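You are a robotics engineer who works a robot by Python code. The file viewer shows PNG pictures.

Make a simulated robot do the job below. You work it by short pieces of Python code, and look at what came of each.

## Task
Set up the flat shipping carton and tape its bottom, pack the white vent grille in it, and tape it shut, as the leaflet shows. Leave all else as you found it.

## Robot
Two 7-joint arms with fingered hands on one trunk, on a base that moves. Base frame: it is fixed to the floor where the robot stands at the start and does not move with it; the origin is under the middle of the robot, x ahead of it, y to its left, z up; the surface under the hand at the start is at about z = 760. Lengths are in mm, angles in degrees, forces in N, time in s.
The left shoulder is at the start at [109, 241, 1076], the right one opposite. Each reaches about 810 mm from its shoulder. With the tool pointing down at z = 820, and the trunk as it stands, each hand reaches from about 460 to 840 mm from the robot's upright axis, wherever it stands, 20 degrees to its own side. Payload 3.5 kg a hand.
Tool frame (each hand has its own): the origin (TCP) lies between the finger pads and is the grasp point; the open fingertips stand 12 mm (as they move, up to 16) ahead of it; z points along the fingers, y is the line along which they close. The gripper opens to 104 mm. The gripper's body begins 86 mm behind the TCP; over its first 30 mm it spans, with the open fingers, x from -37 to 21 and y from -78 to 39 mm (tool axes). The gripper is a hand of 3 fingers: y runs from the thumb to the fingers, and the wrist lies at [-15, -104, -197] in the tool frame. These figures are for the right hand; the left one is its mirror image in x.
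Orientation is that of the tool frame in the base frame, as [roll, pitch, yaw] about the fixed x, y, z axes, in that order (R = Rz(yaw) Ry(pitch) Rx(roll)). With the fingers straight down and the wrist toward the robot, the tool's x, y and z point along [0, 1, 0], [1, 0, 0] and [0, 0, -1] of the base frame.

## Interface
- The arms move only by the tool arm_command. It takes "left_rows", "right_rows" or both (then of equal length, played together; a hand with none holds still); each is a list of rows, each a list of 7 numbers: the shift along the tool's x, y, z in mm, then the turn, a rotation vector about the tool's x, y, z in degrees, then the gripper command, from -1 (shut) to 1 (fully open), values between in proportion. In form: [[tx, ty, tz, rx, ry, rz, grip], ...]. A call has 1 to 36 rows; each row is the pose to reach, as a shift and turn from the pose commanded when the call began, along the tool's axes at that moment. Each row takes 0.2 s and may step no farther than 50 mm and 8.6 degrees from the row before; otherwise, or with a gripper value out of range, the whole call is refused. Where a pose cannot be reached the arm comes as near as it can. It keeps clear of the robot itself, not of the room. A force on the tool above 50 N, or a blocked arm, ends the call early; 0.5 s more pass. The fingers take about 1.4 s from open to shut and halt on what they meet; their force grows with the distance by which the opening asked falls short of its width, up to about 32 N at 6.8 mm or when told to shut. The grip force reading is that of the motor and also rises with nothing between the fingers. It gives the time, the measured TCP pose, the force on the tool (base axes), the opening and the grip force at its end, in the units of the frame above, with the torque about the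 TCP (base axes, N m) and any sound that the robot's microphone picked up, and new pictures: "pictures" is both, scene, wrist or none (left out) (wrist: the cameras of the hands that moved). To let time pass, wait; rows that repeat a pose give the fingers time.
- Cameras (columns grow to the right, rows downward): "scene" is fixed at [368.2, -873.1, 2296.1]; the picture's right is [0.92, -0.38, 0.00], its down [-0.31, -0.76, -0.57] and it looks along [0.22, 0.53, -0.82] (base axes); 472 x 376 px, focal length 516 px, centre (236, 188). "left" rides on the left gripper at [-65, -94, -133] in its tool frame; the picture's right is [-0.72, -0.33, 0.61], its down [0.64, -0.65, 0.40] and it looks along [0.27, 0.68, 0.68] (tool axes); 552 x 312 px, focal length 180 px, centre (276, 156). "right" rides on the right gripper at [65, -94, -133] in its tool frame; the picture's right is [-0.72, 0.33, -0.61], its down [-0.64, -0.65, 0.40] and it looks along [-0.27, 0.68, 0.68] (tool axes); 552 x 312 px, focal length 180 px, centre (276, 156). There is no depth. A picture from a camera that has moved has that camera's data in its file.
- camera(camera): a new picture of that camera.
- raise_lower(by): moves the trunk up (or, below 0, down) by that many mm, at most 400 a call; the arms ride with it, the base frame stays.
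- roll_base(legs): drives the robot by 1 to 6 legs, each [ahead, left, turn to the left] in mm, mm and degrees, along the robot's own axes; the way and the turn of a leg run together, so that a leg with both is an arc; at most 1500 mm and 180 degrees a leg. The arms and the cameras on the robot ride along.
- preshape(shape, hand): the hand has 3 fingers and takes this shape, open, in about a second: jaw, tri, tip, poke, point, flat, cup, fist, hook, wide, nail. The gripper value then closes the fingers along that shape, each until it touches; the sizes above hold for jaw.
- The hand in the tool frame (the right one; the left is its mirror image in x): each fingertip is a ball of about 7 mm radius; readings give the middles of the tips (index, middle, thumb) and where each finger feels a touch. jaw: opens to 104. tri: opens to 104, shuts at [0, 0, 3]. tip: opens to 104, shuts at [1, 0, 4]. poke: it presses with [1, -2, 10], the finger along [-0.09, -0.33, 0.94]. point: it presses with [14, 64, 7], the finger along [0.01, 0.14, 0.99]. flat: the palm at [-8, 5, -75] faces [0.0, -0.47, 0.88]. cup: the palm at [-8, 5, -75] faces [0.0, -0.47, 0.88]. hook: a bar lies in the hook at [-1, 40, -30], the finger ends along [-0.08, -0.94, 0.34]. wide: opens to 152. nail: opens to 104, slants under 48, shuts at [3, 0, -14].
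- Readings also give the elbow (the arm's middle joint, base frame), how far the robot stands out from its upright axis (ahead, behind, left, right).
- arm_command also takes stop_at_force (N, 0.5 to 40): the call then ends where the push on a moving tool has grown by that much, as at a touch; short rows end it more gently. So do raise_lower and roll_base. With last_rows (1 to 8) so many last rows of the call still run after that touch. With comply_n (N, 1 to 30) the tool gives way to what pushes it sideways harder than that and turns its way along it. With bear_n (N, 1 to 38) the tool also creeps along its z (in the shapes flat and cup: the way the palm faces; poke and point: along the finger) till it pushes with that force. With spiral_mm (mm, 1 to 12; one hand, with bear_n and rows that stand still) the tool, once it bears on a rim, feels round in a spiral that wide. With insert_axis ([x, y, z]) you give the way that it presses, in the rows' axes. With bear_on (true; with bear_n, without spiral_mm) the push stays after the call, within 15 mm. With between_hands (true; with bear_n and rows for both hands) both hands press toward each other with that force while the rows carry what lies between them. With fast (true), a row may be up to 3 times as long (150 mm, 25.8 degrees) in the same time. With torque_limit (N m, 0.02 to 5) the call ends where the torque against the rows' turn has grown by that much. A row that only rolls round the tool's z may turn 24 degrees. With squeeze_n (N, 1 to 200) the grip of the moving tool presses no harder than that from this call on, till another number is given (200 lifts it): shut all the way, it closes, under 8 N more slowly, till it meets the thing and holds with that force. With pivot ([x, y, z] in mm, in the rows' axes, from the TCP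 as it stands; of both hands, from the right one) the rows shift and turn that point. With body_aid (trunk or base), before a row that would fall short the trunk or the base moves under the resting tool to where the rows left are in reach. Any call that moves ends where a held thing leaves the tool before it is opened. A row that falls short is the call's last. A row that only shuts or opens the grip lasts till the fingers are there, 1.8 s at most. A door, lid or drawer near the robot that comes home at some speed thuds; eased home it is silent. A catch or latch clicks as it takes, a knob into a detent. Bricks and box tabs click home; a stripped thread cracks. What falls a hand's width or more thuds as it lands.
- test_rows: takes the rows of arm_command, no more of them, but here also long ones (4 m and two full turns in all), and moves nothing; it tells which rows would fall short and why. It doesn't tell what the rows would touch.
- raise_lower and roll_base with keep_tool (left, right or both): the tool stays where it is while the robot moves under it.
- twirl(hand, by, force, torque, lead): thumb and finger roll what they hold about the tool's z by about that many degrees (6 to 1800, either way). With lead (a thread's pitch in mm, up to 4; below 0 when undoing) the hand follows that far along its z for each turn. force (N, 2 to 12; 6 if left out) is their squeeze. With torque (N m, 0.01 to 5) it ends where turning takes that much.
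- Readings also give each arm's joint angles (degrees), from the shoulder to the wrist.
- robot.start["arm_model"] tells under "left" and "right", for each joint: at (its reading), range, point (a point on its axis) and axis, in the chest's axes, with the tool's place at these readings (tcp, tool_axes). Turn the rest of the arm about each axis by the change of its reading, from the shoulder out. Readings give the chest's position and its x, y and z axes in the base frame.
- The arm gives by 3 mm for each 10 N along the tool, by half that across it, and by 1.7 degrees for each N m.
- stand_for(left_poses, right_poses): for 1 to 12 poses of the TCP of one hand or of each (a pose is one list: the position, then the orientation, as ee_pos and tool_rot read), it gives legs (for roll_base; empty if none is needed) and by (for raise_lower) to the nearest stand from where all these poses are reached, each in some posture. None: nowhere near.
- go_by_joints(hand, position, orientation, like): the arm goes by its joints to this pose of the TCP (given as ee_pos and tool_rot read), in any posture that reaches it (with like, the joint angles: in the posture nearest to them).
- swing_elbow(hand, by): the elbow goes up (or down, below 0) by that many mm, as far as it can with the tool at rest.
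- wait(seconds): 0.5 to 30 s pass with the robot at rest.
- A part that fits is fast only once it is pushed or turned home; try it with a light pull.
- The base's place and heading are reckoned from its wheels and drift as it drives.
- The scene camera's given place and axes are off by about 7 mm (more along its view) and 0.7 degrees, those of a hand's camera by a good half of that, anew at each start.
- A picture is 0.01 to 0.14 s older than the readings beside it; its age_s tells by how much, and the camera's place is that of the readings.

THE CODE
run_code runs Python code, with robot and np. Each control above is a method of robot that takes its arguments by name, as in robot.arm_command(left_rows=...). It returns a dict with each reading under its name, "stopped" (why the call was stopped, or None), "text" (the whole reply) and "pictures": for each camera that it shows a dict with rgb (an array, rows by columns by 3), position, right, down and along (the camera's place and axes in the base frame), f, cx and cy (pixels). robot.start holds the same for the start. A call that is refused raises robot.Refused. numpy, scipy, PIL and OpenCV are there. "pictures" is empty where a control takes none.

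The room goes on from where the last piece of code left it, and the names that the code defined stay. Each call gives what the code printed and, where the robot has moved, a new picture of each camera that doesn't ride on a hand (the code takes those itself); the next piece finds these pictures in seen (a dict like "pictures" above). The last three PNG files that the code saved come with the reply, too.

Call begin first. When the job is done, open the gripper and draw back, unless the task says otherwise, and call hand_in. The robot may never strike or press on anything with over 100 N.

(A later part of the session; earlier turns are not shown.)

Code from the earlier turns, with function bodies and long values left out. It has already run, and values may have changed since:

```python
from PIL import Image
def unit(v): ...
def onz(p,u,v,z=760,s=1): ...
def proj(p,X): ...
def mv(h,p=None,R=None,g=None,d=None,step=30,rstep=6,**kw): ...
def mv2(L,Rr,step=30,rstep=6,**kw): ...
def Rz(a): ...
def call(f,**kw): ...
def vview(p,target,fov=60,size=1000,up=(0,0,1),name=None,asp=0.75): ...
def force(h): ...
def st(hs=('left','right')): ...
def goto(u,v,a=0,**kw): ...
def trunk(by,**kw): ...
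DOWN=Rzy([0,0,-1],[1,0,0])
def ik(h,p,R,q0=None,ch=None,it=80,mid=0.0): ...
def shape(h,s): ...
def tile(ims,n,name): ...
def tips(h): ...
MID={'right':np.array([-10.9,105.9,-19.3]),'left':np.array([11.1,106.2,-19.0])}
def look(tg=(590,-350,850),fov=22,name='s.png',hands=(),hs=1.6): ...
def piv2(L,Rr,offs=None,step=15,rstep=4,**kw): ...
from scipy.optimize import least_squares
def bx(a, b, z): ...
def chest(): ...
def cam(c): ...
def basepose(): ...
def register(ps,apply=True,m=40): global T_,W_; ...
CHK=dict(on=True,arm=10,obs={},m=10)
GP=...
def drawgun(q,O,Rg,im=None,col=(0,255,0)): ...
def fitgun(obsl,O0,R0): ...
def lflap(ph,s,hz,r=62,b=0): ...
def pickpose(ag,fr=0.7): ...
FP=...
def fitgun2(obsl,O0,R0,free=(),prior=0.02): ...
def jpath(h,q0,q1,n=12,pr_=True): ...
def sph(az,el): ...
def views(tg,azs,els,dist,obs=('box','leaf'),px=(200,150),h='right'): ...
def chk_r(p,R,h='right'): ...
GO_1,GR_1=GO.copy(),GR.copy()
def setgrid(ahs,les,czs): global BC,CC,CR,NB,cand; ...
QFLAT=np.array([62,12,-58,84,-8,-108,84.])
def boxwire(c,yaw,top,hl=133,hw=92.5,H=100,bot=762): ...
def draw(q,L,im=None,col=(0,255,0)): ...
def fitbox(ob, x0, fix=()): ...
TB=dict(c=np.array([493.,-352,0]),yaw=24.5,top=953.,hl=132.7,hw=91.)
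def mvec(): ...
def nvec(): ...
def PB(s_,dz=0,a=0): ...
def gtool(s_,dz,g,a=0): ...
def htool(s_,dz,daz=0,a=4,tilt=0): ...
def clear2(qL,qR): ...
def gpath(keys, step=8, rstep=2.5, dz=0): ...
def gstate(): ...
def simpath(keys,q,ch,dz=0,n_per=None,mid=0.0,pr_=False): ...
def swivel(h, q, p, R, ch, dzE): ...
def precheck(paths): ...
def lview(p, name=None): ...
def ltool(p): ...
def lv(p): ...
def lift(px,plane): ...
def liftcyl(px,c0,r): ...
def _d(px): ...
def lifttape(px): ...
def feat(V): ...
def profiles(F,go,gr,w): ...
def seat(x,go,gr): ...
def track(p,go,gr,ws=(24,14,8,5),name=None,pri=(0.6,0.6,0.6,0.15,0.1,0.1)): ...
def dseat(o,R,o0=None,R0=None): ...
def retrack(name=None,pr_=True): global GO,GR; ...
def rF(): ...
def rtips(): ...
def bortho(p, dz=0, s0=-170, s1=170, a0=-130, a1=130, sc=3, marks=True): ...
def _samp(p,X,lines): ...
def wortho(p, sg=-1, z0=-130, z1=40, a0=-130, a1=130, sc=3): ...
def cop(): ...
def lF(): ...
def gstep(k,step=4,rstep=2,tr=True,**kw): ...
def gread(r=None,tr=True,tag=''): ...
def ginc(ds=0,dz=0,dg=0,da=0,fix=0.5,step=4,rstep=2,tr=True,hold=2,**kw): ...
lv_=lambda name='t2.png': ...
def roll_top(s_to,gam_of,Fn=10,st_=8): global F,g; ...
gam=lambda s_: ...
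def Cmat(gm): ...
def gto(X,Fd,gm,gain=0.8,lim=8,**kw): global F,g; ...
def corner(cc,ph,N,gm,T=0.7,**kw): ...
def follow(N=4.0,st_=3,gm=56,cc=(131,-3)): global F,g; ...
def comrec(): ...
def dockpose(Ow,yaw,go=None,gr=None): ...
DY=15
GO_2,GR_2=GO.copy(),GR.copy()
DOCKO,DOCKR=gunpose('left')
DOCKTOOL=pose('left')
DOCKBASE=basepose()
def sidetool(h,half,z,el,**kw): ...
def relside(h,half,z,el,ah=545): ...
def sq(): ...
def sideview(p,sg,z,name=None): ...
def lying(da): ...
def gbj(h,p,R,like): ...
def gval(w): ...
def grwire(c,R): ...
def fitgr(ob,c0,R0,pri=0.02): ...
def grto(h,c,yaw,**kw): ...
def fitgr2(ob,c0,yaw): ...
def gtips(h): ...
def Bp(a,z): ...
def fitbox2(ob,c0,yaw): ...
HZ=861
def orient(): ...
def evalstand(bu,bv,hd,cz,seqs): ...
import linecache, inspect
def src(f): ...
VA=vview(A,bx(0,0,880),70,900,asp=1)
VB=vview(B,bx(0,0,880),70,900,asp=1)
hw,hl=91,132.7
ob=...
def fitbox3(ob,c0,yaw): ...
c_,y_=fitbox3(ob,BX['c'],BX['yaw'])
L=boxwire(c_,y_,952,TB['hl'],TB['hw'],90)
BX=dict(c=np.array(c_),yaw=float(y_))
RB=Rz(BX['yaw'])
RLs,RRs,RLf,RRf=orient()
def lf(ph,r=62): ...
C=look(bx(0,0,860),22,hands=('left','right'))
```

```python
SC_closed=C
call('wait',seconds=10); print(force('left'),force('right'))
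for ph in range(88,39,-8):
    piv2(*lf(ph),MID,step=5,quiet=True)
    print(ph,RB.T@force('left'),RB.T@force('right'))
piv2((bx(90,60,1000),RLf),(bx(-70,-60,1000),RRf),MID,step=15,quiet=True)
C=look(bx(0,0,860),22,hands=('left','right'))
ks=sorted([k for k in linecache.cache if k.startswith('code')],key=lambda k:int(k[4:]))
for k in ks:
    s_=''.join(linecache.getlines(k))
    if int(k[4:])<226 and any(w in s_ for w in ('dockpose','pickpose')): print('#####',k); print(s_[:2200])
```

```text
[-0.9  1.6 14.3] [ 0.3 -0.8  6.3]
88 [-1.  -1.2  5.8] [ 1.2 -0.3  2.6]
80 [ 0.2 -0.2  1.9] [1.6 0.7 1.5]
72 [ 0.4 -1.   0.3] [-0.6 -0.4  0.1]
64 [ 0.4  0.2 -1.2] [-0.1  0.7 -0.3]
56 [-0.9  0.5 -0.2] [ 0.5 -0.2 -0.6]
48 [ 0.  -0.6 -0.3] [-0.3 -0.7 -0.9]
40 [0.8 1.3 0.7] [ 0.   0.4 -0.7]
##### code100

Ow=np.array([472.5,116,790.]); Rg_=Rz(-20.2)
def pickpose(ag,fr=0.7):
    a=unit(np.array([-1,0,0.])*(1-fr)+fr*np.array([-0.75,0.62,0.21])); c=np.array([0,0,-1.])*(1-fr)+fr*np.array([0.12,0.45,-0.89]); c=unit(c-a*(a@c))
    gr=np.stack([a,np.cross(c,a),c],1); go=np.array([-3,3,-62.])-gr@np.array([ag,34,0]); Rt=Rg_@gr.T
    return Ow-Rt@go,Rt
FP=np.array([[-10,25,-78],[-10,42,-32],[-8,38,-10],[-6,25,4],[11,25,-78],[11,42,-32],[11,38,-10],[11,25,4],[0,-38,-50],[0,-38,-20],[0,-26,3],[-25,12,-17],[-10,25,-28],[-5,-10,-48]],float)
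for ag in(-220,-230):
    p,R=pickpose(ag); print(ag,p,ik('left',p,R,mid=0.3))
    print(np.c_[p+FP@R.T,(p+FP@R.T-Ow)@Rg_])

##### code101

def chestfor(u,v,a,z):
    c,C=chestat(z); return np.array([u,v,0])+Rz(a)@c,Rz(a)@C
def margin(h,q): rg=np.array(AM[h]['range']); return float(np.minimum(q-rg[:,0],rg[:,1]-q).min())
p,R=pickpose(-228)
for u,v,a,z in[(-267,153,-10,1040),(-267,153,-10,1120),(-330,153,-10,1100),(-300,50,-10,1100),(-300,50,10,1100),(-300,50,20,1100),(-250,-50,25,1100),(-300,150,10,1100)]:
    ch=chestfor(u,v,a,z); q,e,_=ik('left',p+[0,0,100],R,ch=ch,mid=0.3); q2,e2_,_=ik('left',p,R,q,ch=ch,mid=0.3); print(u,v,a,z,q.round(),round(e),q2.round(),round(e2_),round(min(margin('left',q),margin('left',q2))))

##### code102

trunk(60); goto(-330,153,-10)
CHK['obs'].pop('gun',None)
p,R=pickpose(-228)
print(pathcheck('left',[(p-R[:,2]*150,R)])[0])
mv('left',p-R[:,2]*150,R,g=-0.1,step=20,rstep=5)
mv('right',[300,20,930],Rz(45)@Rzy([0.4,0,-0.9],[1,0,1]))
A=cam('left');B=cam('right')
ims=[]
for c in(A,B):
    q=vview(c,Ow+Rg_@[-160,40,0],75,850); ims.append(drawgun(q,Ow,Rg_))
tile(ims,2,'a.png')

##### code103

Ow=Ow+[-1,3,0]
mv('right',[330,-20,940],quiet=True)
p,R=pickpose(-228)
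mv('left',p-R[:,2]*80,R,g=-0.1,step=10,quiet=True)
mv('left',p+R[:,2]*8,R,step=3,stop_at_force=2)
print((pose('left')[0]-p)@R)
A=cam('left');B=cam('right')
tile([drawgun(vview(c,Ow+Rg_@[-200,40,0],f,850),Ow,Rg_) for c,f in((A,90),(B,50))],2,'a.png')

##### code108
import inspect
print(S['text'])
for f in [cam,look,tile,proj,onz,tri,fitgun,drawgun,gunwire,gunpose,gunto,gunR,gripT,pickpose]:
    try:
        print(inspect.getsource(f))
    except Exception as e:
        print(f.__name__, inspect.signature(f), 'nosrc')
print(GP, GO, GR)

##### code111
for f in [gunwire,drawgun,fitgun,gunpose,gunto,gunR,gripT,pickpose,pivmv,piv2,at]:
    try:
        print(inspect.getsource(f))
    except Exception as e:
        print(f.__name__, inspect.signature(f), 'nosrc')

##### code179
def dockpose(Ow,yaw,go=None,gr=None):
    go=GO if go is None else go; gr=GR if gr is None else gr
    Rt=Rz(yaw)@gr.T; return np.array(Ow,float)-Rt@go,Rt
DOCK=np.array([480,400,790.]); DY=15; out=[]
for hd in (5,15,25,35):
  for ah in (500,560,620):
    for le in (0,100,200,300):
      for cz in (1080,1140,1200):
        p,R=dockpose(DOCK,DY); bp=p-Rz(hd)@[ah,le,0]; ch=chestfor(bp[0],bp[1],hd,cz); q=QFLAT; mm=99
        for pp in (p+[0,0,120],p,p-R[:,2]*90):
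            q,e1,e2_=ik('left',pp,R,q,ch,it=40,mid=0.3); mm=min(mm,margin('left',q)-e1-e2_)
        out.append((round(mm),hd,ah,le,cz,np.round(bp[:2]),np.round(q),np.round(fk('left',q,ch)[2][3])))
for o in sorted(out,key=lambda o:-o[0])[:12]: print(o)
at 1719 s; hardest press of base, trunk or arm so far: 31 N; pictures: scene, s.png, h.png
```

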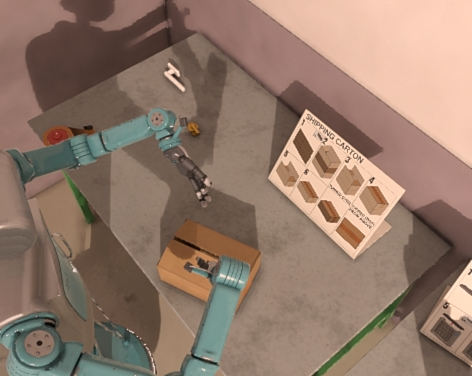

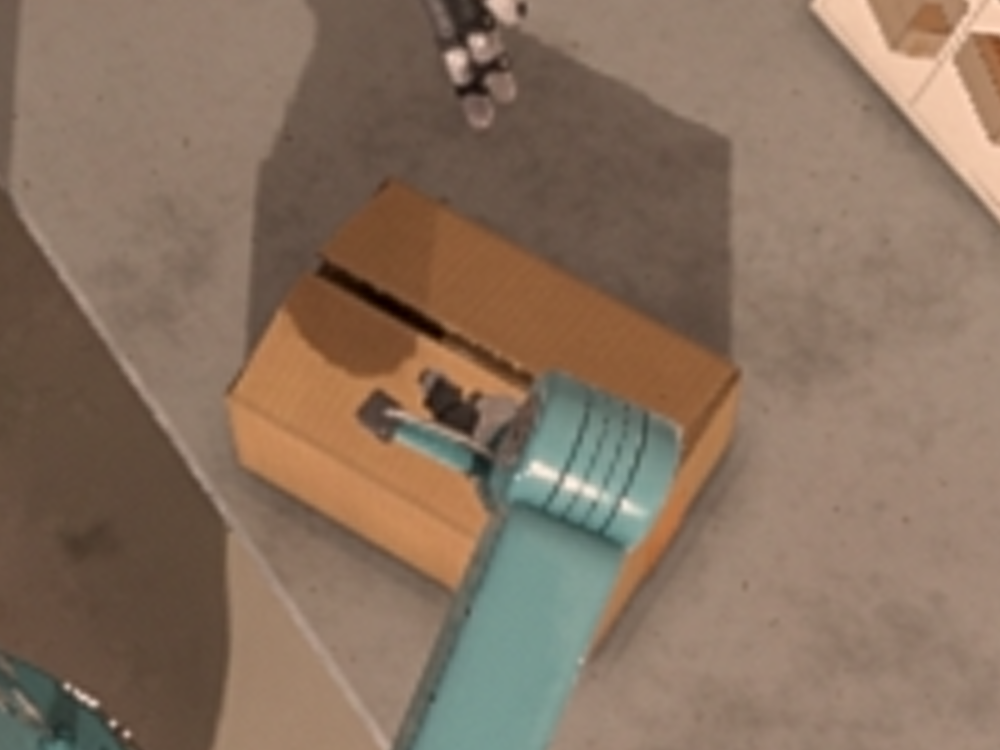

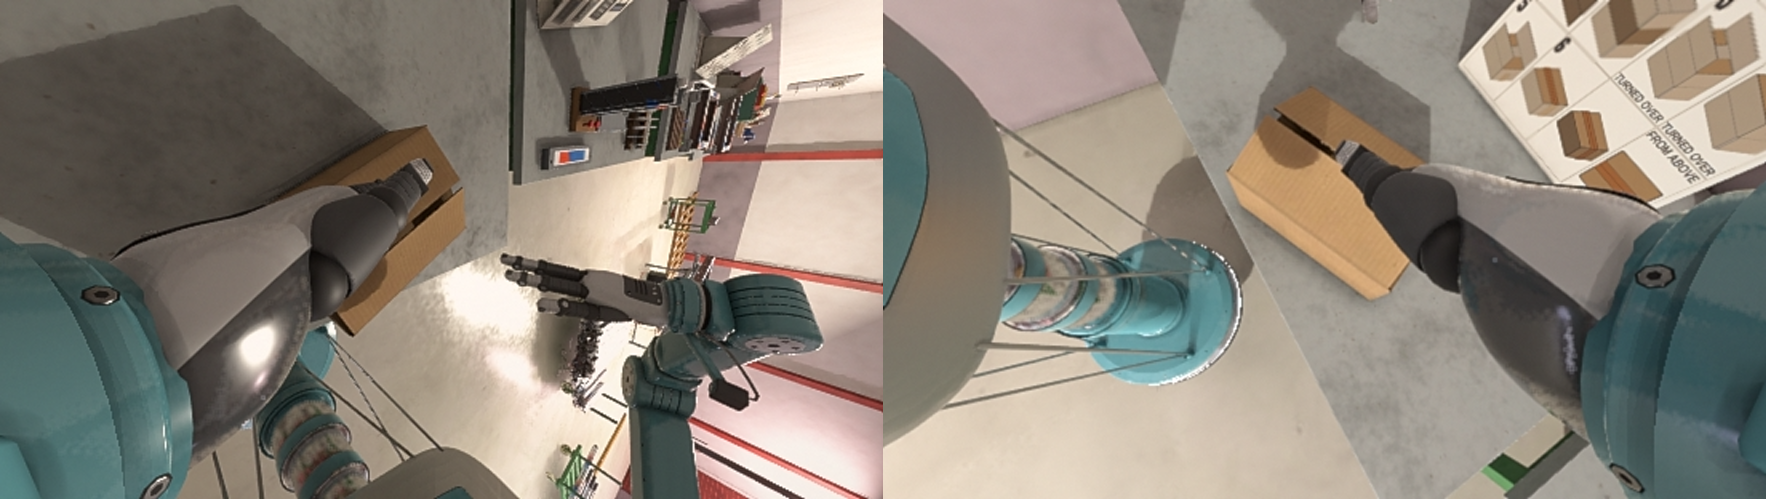

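```python
CHK['obs']['box']=([345,-525,762],[660,-180,905])
piv2((bx(100,100,1080),RLf),(bx(-70,-120,1080),RRf),MID,step=20,quiet=True)
Rb=Rz(basepose()[2]); b0=np.r_[basepose()[:2],0]
mv2((b0+Rb@[520,250,1100],Rb@DOWN),(b0+Rb@[480,-260,1100],Rb@DOWN),quiet=True)
shape('left','jaw');shape('right','jaw')
goto(-180,-180,5); goto(-171,-124,25)
trunk(1200-chest()[0][2]); st()
print(DOCKTOOL, DOCKBASE)
A=cam('left');B=cam('right'); register([A,B],m=60)
dw=Rz(DY)@unit(np.array([-0.33,-0.42,0.85]))
pd,Rd=DOCKTOOL
print(ik('left',pd+dw*160,Rd,QFLAT,mid=0.3), ik('left',pd,Rd,QFLAT,mid=0.3))
mv('left',pd+dw*160+[0,0,30],Rd,step=20,rstep=5)
A=cam('left');B=cam('right'); s=look(DOCKO+DOCKR@np.array([-150,30,0]),14)
q=vview(A,DOCKO+DOCKR@np.array([-150,30,0]),80,1000); Image.fromarray(drawgun(q,DOCKO,DOCKR)).save('t1.png')
```

```text
base [-181.8 -174.1    5.9]
base [-170.5 -127.    25.5]
chest [-121.7 -109.6 1201.2] [-294.0, 460.0]
  left p [ 191.1  323.2 1049. ] z [0.0, -0.0, -1.0] y [0.9, 0.43, 0.0] F [ 0.1 -0.2 -0.2] T [-0.03, -0.01, 0.01] w 101.6 gf 0.0 j [  62   44  -34  117   47 -102   43]
  right p [ 375.4 -151.2 1049.8] z [0.0, 0.0, -1.0] y [0.9, 0.44, 0.0] F [ 0.5  0.1 -0.6] T [0.01, -0.02, -0.03] w 100.6 gf 0.0 j [ 63  55 -38 126  55 -98  50]
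(array([266.6, 398.8, 730.6]), array([[-0.9,  0.4,  0.3],
       [ 0.5,  0.8,  0.4],
       [-0.1,  0.5, -0.9]])) [-168.5 -127.8   23.8]
register n [10] shift [2.91, 2.71, -1.99] sd [6.24, 16.44, 0.87] med px 0.25
(array([ 31.2,  26.3, -48.2, 106.8, -31.4, -92.2,  83.1]), 0.049070820187897574, 0.0017522342562625605) (array([ 39. ,  24.3, -59.5,  66.8, -30.9, -66.7, 107.6]), 0.004303013140768221, 0.001004958424340665)
  left p [232.7 319.7 894.9] z [0.31, 0.41, -0.86] y [0.38, 0.78, 0.5] F [0.2 0.1 0.1] T [-0.02, -0.03, -0.01] w 101.6 gf 0.1 j [  40   32  -57  111  -24 -100   87]
at 1734 s; hardest press of base, trunk or arm so far: 31 N; pictures: scene, s.png, t1.png
```

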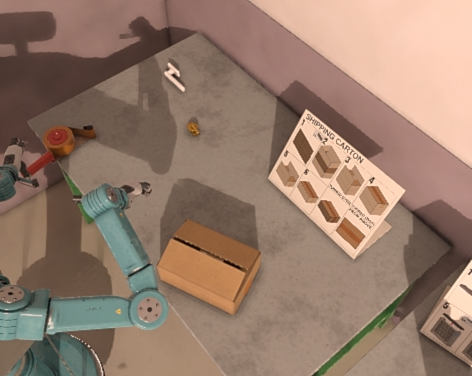

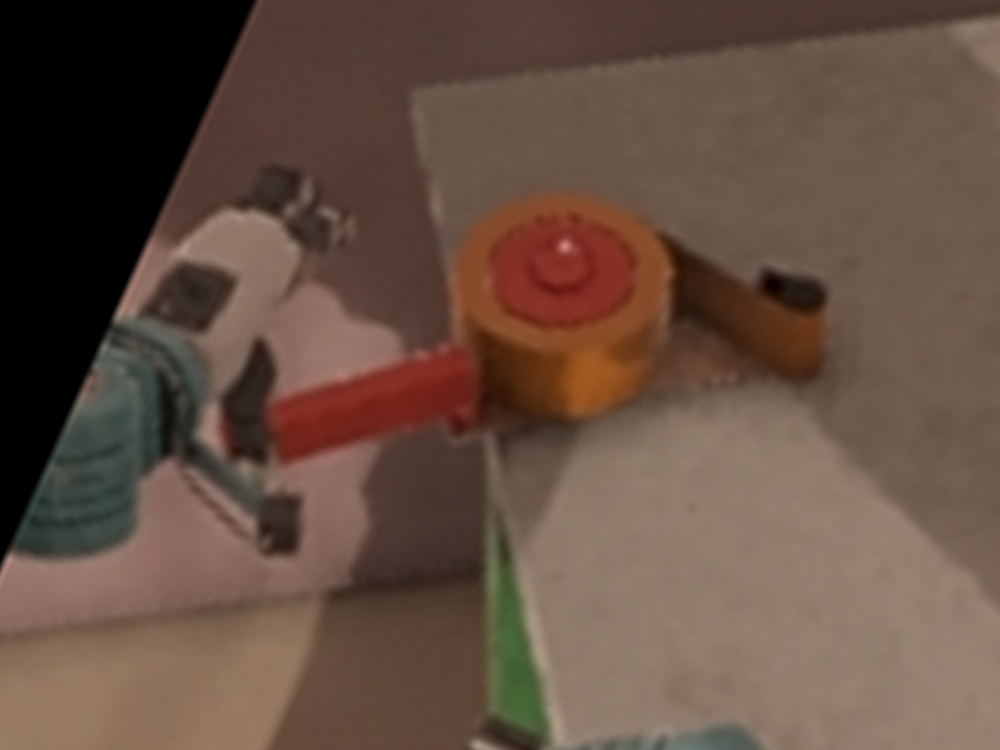

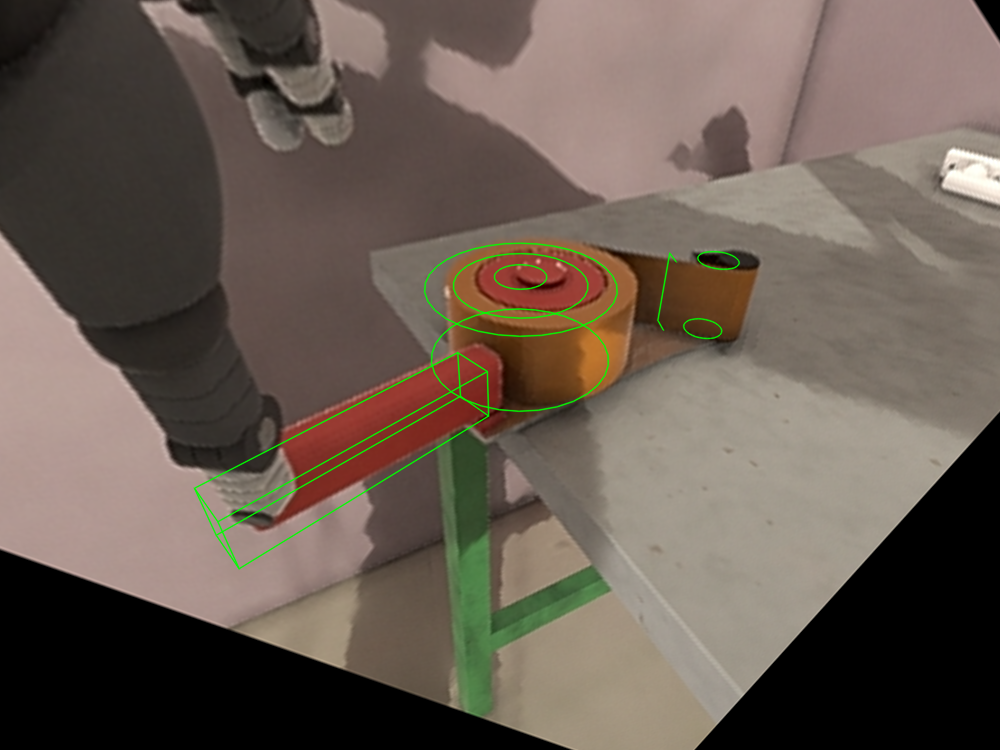

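```python
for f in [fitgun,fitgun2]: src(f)
print(GP)
mv('right',[380,120,1000],Rz(70)@DOWN,step=20,rstep=5)
A=cam('left');B=cam('right')
qa=vview(A,DOCKO+DOCKR@np.array([-140,30,0]),70,900,asp=0.8); qb=vview(B,DOCKO+DOCKR@np.array([-140,30,0]),55,900,asp=0.8)
tile([qa['rgb'],qb['rgb']],2,'t1.png')
```

```text
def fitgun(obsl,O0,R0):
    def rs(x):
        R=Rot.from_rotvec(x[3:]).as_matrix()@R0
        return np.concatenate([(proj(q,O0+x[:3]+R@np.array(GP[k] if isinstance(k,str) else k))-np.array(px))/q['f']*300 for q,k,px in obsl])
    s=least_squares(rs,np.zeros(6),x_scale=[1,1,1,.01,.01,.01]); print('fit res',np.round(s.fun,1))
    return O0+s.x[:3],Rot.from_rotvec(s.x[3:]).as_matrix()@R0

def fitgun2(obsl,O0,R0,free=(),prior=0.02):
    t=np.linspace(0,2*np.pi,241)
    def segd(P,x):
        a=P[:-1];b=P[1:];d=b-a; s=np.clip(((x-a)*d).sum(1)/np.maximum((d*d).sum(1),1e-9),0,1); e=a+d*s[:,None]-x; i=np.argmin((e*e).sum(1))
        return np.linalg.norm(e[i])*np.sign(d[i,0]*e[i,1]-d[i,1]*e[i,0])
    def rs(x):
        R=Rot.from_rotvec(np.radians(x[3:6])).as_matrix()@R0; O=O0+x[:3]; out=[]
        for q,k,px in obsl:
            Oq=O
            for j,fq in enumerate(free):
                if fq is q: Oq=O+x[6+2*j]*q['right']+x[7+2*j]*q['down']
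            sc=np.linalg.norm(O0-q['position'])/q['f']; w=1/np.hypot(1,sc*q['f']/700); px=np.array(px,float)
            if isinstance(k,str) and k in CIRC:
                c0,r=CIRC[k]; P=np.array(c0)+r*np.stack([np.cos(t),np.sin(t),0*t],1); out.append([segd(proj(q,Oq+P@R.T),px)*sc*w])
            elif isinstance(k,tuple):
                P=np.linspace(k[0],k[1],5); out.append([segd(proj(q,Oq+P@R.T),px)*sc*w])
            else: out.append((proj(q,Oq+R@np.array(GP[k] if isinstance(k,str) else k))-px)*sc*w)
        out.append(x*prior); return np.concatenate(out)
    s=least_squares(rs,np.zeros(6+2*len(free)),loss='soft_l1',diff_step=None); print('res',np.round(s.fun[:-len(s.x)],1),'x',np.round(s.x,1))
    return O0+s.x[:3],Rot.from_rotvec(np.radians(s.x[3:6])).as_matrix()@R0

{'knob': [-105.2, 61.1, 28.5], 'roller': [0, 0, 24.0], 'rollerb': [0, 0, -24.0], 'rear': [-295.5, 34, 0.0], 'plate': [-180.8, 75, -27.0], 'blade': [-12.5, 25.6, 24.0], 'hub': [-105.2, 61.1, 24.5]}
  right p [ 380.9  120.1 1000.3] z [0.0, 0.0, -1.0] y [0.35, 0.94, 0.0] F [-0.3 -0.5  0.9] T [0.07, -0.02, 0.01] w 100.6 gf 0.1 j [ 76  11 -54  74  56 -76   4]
at 1738 s; hardest press of base, trunk or arm so far: 31 N; pictures: scene, t1.png
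```

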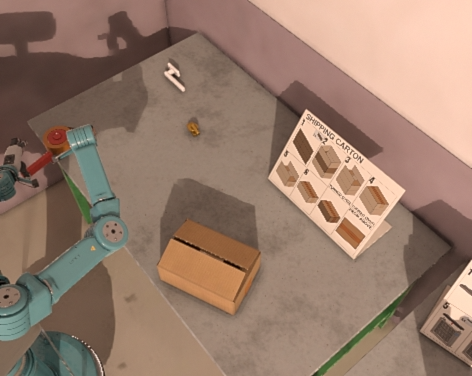

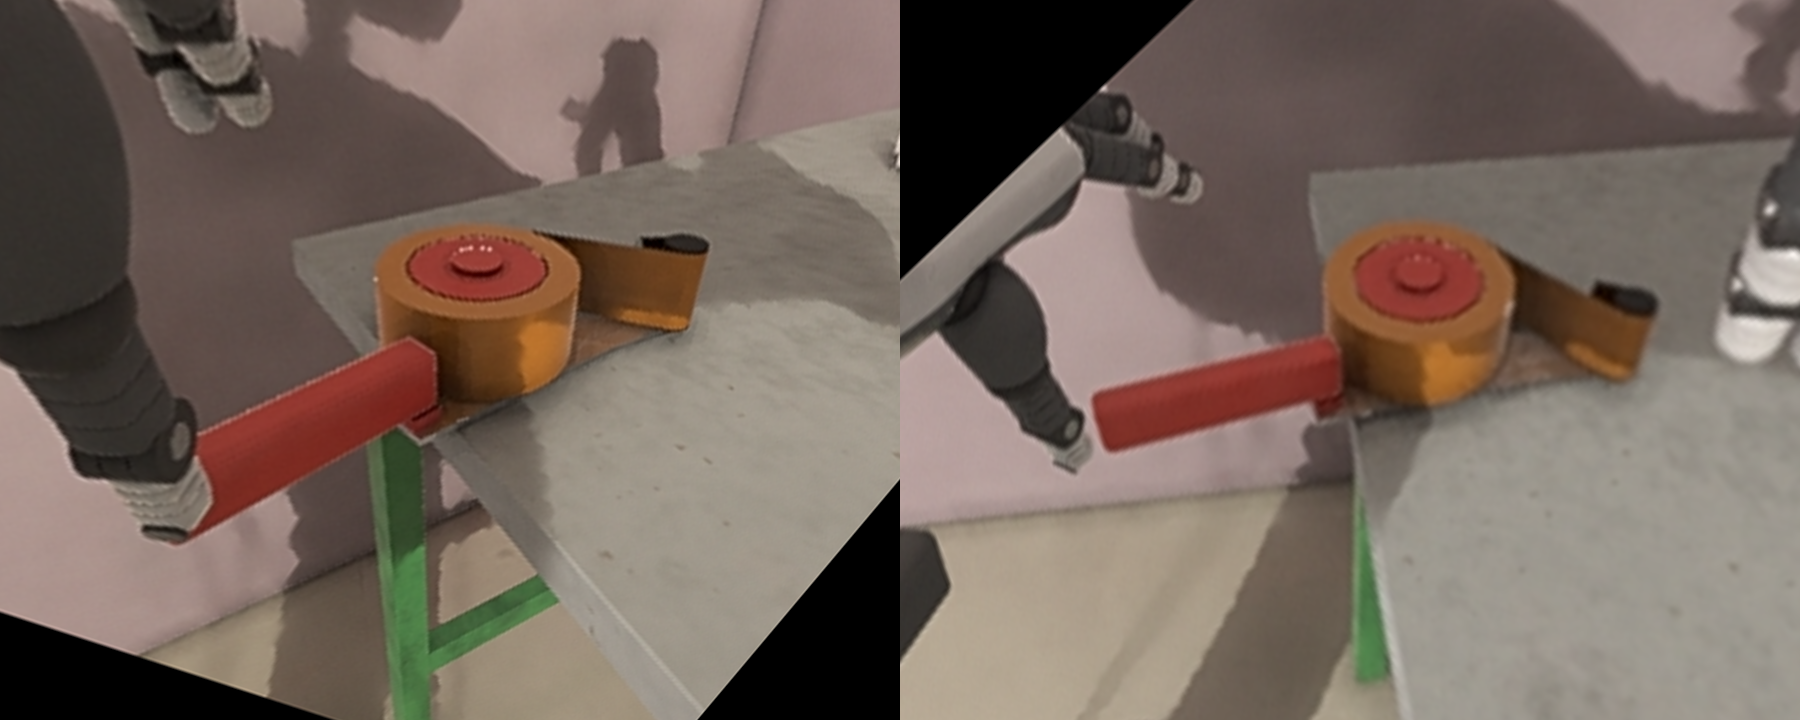

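```python
ob=[(qa,'knob',(476,259)),(qa,'roller',(686,243)),(qb,'knob',(519,270)),(qb,'roller',(733,299)),(qb,'rear',(203,421)),(qa,[-165,23,14],(434,352)),(qb,[-165,23,14],(440,352))]
def fitflat(ob,O0,yaw0,wz=0.3):
    rs=lambda x: np.concatenate([(proj(q,np.array(O0)+[x[0],x[1],x[3]]+Rz(yaw0+x[2])@np.array(GP[k] if isinstance(k,str) else k,float))-px)*np.linalg.norm(O0-q['position'])/q['f'] for q,k,px in ob]+[[x[3]*wz]])
    s_=least_squares(rs,np.zeros(4),loss='soft_l1'); print(np.round(s_.fun,1),np.round(s_.x,1)); return np.array(O0)+[s_.x[0],s_.x[1],s_.x[3]],yaw0+s_.x[2]
On,yn=fitflat(ob,np.array([490,389,790.]),14); print(On,yn)
tile([drawgun(qa,On,Rz(yn)),drawgun(qb,On,Rz(yn))],2,'t1.png')
print([np.round(onz(qa,x,y,762),1) for x,y in((295,240),(470,435),(690,690))],[np.round(onz(qb,x,y,762),1) for x,y in((411,176),(462,430),(505,700))])
```

```text
[ 2.7 -0.7 -0.9  1.3 -1.1 -1.1 -0.7  0.  -1.3 -1.2  6.9 -0.   0.9  1.6 -1. ] [ 9.7  1.2 -1.5 -3.4]
[499.7 390.2 786.6] 12.50357085556865
[array([334.7, 612.9, 762. ]), array([336.7, 358.2, 762. ]), array([335.3, 216.8, 762. ])] [array([338.2, 610. , 762. ]), array([342.2, 355. , 762. ]), array([339.8, 201.6, 762. ])]
at 1738 s; hardest press of base, trunk or arm so far: 31 N; pictures: t1.png
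```

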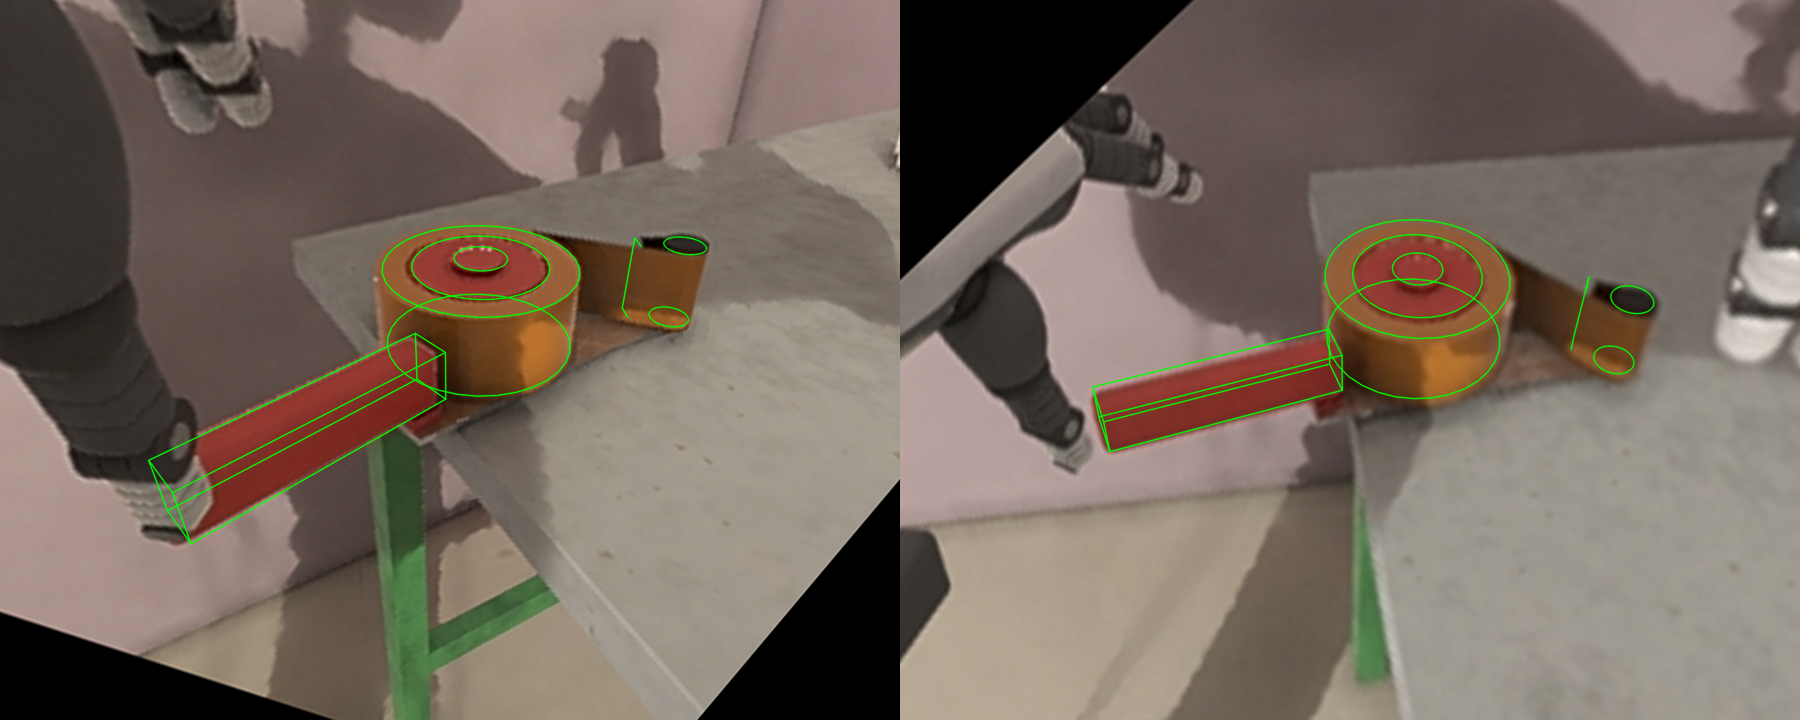

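```python
Ow=np.array([499.7,390.2,789.]); Rg_=Rz(12.5)
OPEN=np.array([[-6,59,3],[11,59,3],[-10,66,-30],[-10,50,-70],[0,-60,2],[0,-60,-30],[-24,20,-90]],float)
for nm,(p,R) in dict(s1=dockpose(Ow,12.5,GO_1,GR_1),s2=dockpose(Ow,12.5,GO_2,GR_2),pk=pickpose(-228)).items():
    print(nm,np.round(p,1),np.round(R,2).tolist(),ik('left',p,R,QFLAT,mid=0.3)[0].round())
    print('  open max u',np.round((p+OPEN@R.T)[:,0].max()),'fist max u',np.round((p+FP@R.T)[:,0].max()),'palm pt in gun',np.round((p+R@[-3,3,-62]-Ow)@Rg_,1),'tcp in gun',np.round((p-Ow)@Rg_,1))
print(dseat(GO_2,GR_2))
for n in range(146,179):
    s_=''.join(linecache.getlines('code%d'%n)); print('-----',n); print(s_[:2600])
```

```text
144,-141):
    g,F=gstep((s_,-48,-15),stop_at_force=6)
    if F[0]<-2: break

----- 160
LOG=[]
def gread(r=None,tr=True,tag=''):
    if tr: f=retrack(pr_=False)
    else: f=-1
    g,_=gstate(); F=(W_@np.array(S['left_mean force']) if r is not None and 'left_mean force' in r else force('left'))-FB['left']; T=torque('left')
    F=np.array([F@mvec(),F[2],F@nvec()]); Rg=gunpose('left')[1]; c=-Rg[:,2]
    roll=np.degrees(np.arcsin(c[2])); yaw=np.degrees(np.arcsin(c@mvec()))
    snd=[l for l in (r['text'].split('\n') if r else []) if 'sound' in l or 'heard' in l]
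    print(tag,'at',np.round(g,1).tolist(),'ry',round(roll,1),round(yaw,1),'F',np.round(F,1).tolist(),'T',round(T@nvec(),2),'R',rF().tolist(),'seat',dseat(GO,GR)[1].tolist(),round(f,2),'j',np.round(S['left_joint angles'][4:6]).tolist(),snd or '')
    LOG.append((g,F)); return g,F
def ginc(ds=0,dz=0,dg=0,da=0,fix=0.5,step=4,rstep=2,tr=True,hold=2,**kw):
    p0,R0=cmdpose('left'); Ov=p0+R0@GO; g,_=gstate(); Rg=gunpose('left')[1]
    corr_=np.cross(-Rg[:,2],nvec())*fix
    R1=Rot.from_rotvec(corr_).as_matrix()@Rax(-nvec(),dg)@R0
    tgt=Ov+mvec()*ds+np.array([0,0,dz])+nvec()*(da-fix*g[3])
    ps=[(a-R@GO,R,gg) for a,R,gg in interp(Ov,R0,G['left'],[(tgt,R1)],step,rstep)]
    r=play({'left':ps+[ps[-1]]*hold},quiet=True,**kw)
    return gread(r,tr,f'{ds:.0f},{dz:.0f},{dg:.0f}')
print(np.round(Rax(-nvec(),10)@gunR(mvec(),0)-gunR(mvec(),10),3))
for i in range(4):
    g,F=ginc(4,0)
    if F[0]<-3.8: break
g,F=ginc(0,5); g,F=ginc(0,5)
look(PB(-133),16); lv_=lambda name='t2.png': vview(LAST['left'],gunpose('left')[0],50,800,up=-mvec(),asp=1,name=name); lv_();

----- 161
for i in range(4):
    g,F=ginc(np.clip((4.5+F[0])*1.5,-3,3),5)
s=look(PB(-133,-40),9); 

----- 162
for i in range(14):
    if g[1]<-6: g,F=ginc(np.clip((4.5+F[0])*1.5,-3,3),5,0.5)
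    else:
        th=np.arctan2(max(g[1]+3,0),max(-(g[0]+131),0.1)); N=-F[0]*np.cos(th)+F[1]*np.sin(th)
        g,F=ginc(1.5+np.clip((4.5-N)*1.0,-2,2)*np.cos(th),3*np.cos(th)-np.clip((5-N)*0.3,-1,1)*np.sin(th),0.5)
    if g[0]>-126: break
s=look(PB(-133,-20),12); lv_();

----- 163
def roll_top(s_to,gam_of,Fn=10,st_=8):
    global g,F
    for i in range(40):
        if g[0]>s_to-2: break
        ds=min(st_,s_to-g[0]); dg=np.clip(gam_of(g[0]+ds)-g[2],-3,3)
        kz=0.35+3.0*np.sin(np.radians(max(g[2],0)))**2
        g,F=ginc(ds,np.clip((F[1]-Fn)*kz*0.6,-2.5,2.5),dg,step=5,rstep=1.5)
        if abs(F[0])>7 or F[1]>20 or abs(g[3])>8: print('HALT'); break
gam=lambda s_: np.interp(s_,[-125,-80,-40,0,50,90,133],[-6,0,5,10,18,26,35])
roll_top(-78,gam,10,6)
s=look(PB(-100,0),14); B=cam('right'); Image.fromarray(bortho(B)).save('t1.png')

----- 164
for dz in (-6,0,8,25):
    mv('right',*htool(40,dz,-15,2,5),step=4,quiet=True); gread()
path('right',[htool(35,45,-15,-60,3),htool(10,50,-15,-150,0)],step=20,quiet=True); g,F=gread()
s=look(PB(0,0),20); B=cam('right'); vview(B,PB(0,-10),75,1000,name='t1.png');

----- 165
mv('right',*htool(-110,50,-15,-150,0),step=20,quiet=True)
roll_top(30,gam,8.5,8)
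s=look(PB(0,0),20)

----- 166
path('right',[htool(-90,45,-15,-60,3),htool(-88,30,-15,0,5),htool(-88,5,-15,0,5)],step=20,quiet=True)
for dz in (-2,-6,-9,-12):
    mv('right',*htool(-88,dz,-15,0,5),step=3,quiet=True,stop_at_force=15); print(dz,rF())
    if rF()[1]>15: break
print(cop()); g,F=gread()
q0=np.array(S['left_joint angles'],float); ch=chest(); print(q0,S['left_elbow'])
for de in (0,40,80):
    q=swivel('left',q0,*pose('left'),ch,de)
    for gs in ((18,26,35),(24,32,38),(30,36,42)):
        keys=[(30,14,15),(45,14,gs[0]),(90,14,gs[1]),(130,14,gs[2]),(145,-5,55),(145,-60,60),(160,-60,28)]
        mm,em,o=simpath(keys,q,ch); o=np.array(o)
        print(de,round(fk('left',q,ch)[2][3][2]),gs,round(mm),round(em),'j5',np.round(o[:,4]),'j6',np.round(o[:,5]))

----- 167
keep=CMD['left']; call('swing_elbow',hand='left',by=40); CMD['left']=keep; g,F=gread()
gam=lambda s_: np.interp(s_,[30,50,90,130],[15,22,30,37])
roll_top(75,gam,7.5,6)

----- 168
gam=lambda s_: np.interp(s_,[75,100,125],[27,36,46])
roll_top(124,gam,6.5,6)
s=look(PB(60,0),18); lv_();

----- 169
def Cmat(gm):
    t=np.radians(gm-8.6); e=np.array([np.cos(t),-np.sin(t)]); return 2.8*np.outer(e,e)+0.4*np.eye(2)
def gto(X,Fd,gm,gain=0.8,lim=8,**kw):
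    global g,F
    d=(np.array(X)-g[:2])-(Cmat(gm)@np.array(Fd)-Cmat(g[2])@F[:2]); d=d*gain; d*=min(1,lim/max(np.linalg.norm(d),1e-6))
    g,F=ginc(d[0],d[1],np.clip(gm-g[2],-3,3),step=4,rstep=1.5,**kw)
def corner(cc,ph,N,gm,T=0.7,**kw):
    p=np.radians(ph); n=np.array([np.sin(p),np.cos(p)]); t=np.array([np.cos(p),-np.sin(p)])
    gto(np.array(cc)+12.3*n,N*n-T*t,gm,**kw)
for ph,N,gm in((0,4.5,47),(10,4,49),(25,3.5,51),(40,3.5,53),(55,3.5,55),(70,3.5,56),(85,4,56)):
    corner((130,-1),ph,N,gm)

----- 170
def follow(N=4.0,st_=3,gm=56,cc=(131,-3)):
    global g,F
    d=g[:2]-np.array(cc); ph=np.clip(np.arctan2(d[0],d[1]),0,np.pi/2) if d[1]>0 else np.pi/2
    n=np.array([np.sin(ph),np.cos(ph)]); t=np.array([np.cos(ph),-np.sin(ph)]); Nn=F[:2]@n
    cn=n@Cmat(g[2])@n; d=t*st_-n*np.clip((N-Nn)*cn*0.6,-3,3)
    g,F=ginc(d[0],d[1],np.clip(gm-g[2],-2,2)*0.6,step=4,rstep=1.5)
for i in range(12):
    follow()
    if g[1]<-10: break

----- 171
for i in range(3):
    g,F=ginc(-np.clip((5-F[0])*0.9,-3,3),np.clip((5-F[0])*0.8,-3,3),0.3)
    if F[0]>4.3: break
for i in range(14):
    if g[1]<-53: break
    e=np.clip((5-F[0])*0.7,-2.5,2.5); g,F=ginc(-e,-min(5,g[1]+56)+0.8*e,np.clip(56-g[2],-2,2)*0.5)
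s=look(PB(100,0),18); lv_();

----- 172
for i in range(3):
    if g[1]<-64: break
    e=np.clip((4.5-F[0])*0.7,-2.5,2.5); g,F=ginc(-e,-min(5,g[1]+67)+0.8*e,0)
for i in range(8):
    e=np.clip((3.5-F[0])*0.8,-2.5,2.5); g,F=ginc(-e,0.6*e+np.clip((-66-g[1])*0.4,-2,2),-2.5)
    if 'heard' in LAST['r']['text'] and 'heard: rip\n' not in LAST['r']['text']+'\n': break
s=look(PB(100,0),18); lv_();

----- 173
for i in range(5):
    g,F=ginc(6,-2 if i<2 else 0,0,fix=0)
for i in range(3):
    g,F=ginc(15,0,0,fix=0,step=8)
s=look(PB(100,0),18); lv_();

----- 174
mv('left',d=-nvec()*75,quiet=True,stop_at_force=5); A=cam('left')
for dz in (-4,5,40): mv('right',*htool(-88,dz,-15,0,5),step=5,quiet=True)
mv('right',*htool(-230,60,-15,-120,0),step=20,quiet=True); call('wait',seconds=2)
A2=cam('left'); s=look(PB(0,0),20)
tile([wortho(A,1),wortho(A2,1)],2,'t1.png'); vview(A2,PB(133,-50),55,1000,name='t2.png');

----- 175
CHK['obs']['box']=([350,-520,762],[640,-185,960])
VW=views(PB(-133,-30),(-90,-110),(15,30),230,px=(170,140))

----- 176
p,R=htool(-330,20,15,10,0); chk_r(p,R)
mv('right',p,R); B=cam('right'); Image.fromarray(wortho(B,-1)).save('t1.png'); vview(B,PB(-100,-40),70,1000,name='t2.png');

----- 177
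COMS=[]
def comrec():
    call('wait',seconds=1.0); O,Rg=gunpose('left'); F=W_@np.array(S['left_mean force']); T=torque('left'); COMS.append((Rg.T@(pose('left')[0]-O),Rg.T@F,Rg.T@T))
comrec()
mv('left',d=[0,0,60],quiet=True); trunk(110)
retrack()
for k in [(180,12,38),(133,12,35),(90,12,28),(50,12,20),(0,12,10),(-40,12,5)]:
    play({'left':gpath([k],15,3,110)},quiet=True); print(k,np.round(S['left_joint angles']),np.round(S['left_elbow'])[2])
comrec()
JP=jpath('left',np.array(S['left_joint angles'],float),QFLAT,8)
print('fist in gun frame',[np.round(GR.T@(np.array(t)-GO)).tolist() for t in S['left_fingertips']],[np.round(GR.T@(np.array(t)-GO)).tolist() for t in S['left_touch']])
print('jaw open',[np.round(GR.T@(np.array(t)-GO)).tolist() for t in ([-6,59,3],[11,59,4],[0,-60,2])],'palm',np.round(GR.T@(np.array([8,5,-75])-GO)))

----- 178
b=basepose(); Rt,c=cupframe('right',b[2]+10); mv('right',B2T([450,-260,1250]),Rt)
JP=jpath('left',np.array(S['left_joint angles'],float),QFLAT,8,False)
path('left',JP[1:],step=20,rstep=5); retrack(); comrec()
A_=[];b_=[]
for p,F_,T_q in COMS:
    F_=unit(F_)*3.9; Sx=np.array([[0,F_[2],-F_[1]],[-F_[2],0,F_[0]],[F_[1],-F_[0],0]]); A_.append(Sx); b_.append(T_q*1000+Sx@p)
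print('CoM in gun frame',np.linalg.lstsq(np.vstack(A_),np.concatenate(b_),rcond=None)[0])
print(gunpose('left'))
at 1738 s; hardest press of base, trunk or arm so far: 31 N; pictures: none, as the robot has not moved
```

```python
for nm,(p,R) in dict(s1=dockpose(Ow,12.5,GO_1,GR_1),s2=dockpose(Ow,12.5,GO_2,GR_2),pk=pickpose(-228)).items():
    print(nm,np.round(p,1),np.round(R,2).tolist(),ik('left',p,R,QFLAT,mid=0.3)[0].round())
    print('  open max u',np.round((p+OPEN@R.T)[:,0].max()),'fist max u',np.round((p+FP@R.T)[:,0].max()),'palm pt in gun',np.round((p+R@[-3,3,-62]-Ow)@Rg_,1),'tcp in gun',np.round((p-Ow)@Rg_,1))
print(dseat(GO_2,GR_2))
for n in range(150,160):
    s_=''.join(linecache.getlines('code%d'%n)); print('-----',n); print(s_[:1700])
```

```text
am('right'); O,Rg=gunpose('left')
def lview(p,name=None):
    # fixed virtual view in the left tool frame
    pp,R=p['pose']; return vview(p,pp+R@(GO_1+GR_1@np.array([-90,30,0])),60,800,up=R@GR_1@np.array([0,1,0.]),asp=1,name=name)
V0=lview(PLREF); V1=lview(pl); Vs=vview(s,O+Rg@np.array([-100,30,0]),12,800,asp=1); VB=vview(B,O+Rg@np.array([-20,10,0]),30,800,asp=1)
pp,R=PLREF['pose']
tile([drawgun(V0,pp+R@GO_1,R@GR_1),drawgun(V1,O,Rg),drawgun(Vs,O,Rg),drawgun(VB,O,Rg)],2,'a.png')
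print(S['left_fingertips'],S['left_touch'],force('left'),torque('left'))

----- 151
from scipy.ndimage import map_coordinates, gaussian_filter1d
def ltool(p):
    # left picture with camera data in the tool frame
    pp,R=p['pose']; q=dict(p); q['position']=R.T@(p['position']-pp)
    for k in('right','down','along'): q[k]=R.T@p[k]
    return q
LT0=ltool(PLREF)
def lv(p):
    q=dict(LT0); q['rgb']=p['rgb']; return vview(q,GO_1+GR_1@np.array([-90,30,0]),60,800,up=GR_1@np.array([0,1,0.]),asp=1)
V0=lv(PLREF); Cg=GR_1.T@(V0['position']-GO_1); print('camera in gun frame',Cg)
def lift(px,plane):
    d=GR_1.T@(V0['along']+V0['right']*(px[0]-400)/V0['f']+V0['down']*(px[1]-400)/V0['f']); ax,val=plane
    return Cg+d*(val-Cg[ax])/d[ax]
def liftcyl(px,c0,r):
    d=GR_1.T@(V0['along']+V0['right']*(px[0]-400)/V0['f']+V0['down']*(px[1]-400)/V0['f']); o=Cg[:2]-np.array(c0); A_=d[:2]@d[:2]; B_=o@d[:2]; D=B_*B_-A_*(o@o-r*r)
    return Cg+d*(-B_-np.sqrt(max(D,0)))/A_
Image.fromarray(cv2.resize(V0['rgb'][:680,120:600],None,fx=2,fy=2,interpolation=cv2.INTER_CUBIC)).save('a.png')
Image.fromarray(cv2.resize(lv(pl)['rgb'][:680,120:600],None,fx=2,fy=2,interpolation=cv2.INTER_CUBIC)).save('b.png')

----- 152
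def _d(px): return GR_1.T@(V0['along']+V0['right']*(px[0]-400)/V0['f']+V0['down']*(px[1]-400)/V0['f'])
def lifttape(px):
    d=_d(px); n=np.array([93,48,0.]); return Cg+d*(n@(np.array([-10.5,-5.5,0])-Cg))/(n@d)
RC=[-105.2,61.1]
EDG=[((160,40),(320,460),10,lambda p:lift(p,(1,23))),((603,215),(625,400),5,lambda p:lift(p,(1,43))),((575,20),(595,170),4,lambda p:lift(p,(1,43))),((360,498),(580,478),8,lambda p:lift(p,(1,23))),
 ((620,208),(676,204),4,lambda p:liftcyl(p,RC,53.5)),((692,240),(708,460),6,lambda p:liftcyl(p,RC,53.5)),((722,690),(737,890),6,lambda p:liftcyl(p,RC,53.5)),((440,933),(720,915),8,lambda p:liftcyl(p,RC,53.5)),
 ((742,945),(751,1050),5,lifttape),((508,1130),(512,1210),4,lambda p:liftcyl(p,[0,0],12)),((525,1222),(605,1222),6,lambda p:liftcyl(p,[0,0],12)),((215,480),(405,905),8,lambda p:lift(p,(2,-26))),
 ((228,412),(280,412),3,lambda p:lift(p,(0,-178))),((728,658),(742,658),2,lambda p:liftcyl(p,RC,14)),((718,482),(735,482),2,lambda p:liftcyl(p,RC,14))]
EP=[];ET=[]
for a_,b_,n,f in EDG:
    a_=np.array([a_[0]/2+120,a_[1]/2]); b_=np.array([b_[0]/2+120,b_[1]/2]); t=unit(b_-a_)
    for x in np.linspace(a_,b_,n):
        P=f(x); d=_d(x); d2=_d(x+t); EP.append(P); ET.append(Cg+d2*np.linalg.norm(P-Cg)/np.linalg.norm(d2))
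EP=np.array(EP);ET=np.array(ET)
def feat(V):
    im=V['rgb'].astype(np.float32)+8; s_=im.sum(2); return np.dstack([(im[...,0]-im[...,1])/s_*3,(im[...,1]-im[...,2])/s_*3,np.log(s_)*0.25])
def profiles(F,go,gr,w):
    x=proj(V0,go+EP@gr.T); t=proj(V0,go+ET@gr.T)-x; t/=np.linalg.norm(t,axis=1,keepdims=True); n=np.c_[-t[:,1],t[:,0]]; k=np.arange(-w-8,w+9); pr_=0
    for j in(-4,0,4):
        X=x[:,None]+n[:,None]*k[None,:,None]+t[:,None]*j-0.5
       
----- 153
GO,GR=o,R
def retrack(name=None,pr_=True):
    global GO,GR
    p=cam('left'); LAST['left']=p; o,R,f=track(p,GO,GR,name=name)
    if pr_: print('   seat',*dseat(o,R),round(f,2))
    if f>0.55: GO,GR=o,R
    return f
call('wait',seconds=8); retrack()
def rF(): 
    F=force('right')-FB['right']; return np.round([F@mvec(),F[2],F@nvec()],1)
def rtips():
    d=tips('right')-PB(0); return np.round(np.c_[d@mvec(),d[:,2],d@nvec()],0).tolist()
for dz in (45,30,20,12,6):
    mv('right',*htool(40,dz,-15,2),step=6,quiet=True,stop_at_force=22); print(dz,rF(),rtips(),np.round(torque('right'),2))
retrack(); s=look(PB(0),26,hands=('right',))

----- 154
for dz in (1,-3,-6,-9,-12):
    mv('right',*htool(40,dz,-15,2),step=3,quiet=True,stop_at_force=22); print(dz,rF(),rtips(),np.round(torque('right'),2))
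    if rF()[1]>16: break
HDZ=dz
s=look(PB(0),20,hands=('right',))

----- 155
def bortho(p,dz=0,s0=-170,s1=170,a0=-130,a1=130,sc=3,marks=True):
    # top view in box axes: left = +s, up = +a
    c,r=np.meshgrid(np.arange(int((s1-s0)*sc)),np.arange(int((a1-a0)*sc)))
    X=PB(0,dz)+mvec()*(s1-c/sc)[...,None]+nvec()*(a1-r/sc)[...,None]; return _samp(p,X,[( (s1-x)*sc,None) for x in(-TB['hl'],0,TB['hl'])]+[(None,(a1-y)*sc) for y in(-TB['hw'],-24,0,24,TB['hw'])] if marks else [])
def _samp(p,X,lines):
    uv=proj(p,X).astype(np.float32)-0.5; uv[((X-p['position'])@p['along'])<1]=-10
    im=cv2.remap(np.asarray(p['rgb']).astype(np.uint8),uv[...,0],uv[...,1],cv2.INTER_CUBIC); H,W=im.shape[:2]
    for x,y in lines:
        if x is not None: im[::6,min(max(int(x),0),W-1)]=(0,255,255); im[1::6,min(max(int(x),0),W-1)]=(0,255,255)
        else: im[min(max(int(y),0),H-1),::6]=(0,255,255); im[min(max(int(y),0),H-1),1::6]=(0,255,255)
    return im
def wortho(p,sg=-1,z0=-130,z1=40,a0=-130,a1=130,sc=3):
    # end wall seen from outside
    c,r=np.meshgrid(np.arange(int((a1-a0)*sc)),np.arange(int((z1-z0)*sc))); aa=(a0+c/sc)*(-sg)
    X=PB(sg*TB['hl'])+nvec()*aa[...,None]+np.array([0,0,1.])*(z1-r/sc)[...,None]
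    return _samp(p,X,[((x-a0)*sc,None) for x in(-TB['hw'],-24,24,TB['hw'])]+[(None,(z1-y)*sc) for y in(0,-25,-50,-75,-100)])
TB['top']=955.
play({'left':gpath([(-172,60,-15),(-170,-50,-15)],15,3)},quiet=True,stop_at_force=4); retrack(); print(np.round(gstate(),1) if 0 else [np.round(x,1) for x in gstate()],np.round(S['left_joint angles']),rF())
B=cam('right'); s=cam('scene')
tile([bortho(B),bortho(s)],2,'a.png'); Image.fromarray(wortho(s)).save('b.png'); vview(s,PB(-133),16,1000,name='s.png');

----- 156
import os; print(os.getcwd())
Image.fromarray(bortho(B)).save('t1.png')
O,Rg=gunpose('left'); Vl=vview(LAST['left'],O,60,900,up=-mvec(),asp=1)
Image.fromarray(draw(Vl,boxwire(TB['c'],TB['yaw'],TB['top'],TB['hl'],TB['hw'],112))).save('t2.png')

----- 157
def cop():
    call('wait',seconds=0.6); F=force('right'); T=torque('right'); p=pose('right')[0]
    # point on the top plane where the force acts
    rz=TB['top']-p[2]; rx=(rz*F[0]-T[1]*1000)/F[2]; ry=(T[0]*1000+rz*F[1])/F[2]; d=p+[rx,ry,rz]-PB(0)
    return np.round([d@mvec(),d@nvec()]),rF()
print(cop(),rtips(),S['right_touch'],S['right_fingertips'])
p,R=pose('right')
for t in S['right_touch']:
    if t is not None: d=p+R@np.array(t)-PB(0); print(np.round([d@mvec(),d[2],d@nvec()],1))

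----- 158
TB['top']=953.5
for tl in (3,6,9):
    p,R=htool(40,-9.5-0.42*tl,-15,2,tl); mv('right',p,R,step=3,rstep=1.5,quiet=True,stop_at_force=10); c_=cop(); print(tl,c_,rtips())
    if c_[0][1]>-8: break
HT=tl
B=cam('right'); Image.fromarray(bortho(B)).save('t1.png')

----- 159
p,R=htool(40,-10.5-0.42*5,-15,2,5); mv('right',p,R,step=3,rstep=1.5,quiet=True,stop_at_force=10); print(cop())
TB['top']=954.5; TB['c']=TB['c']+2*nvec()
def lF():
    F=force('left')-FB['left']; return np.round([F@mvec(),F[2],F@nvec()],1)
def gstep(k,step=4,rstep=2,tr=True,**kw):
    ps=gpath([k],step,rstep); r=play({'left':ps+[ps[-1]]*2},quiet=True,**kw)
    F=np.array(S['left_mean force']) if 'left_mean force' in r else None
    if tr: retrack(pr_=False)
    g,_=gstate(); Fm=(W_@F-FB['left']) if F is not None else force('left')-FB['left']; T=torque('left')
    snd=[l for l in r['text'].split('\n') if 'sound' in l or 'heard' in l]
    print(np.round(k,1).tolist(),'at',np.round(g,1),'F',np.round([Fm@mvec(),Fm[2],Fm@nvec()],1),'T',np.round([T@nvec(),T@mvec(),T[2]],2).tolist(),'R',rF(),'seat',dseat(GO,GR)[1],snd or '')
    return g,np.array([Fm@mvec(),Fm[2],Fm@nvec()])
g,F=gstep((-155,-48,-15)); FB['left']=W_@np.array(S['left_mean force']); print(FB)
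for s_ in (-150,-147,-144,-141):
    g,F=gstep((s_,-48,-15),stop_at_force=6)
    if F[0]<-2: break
at 1738 s; hardest press of base, trunk or arm so far: 31 N; pictures: none, as the robot has not moved
```

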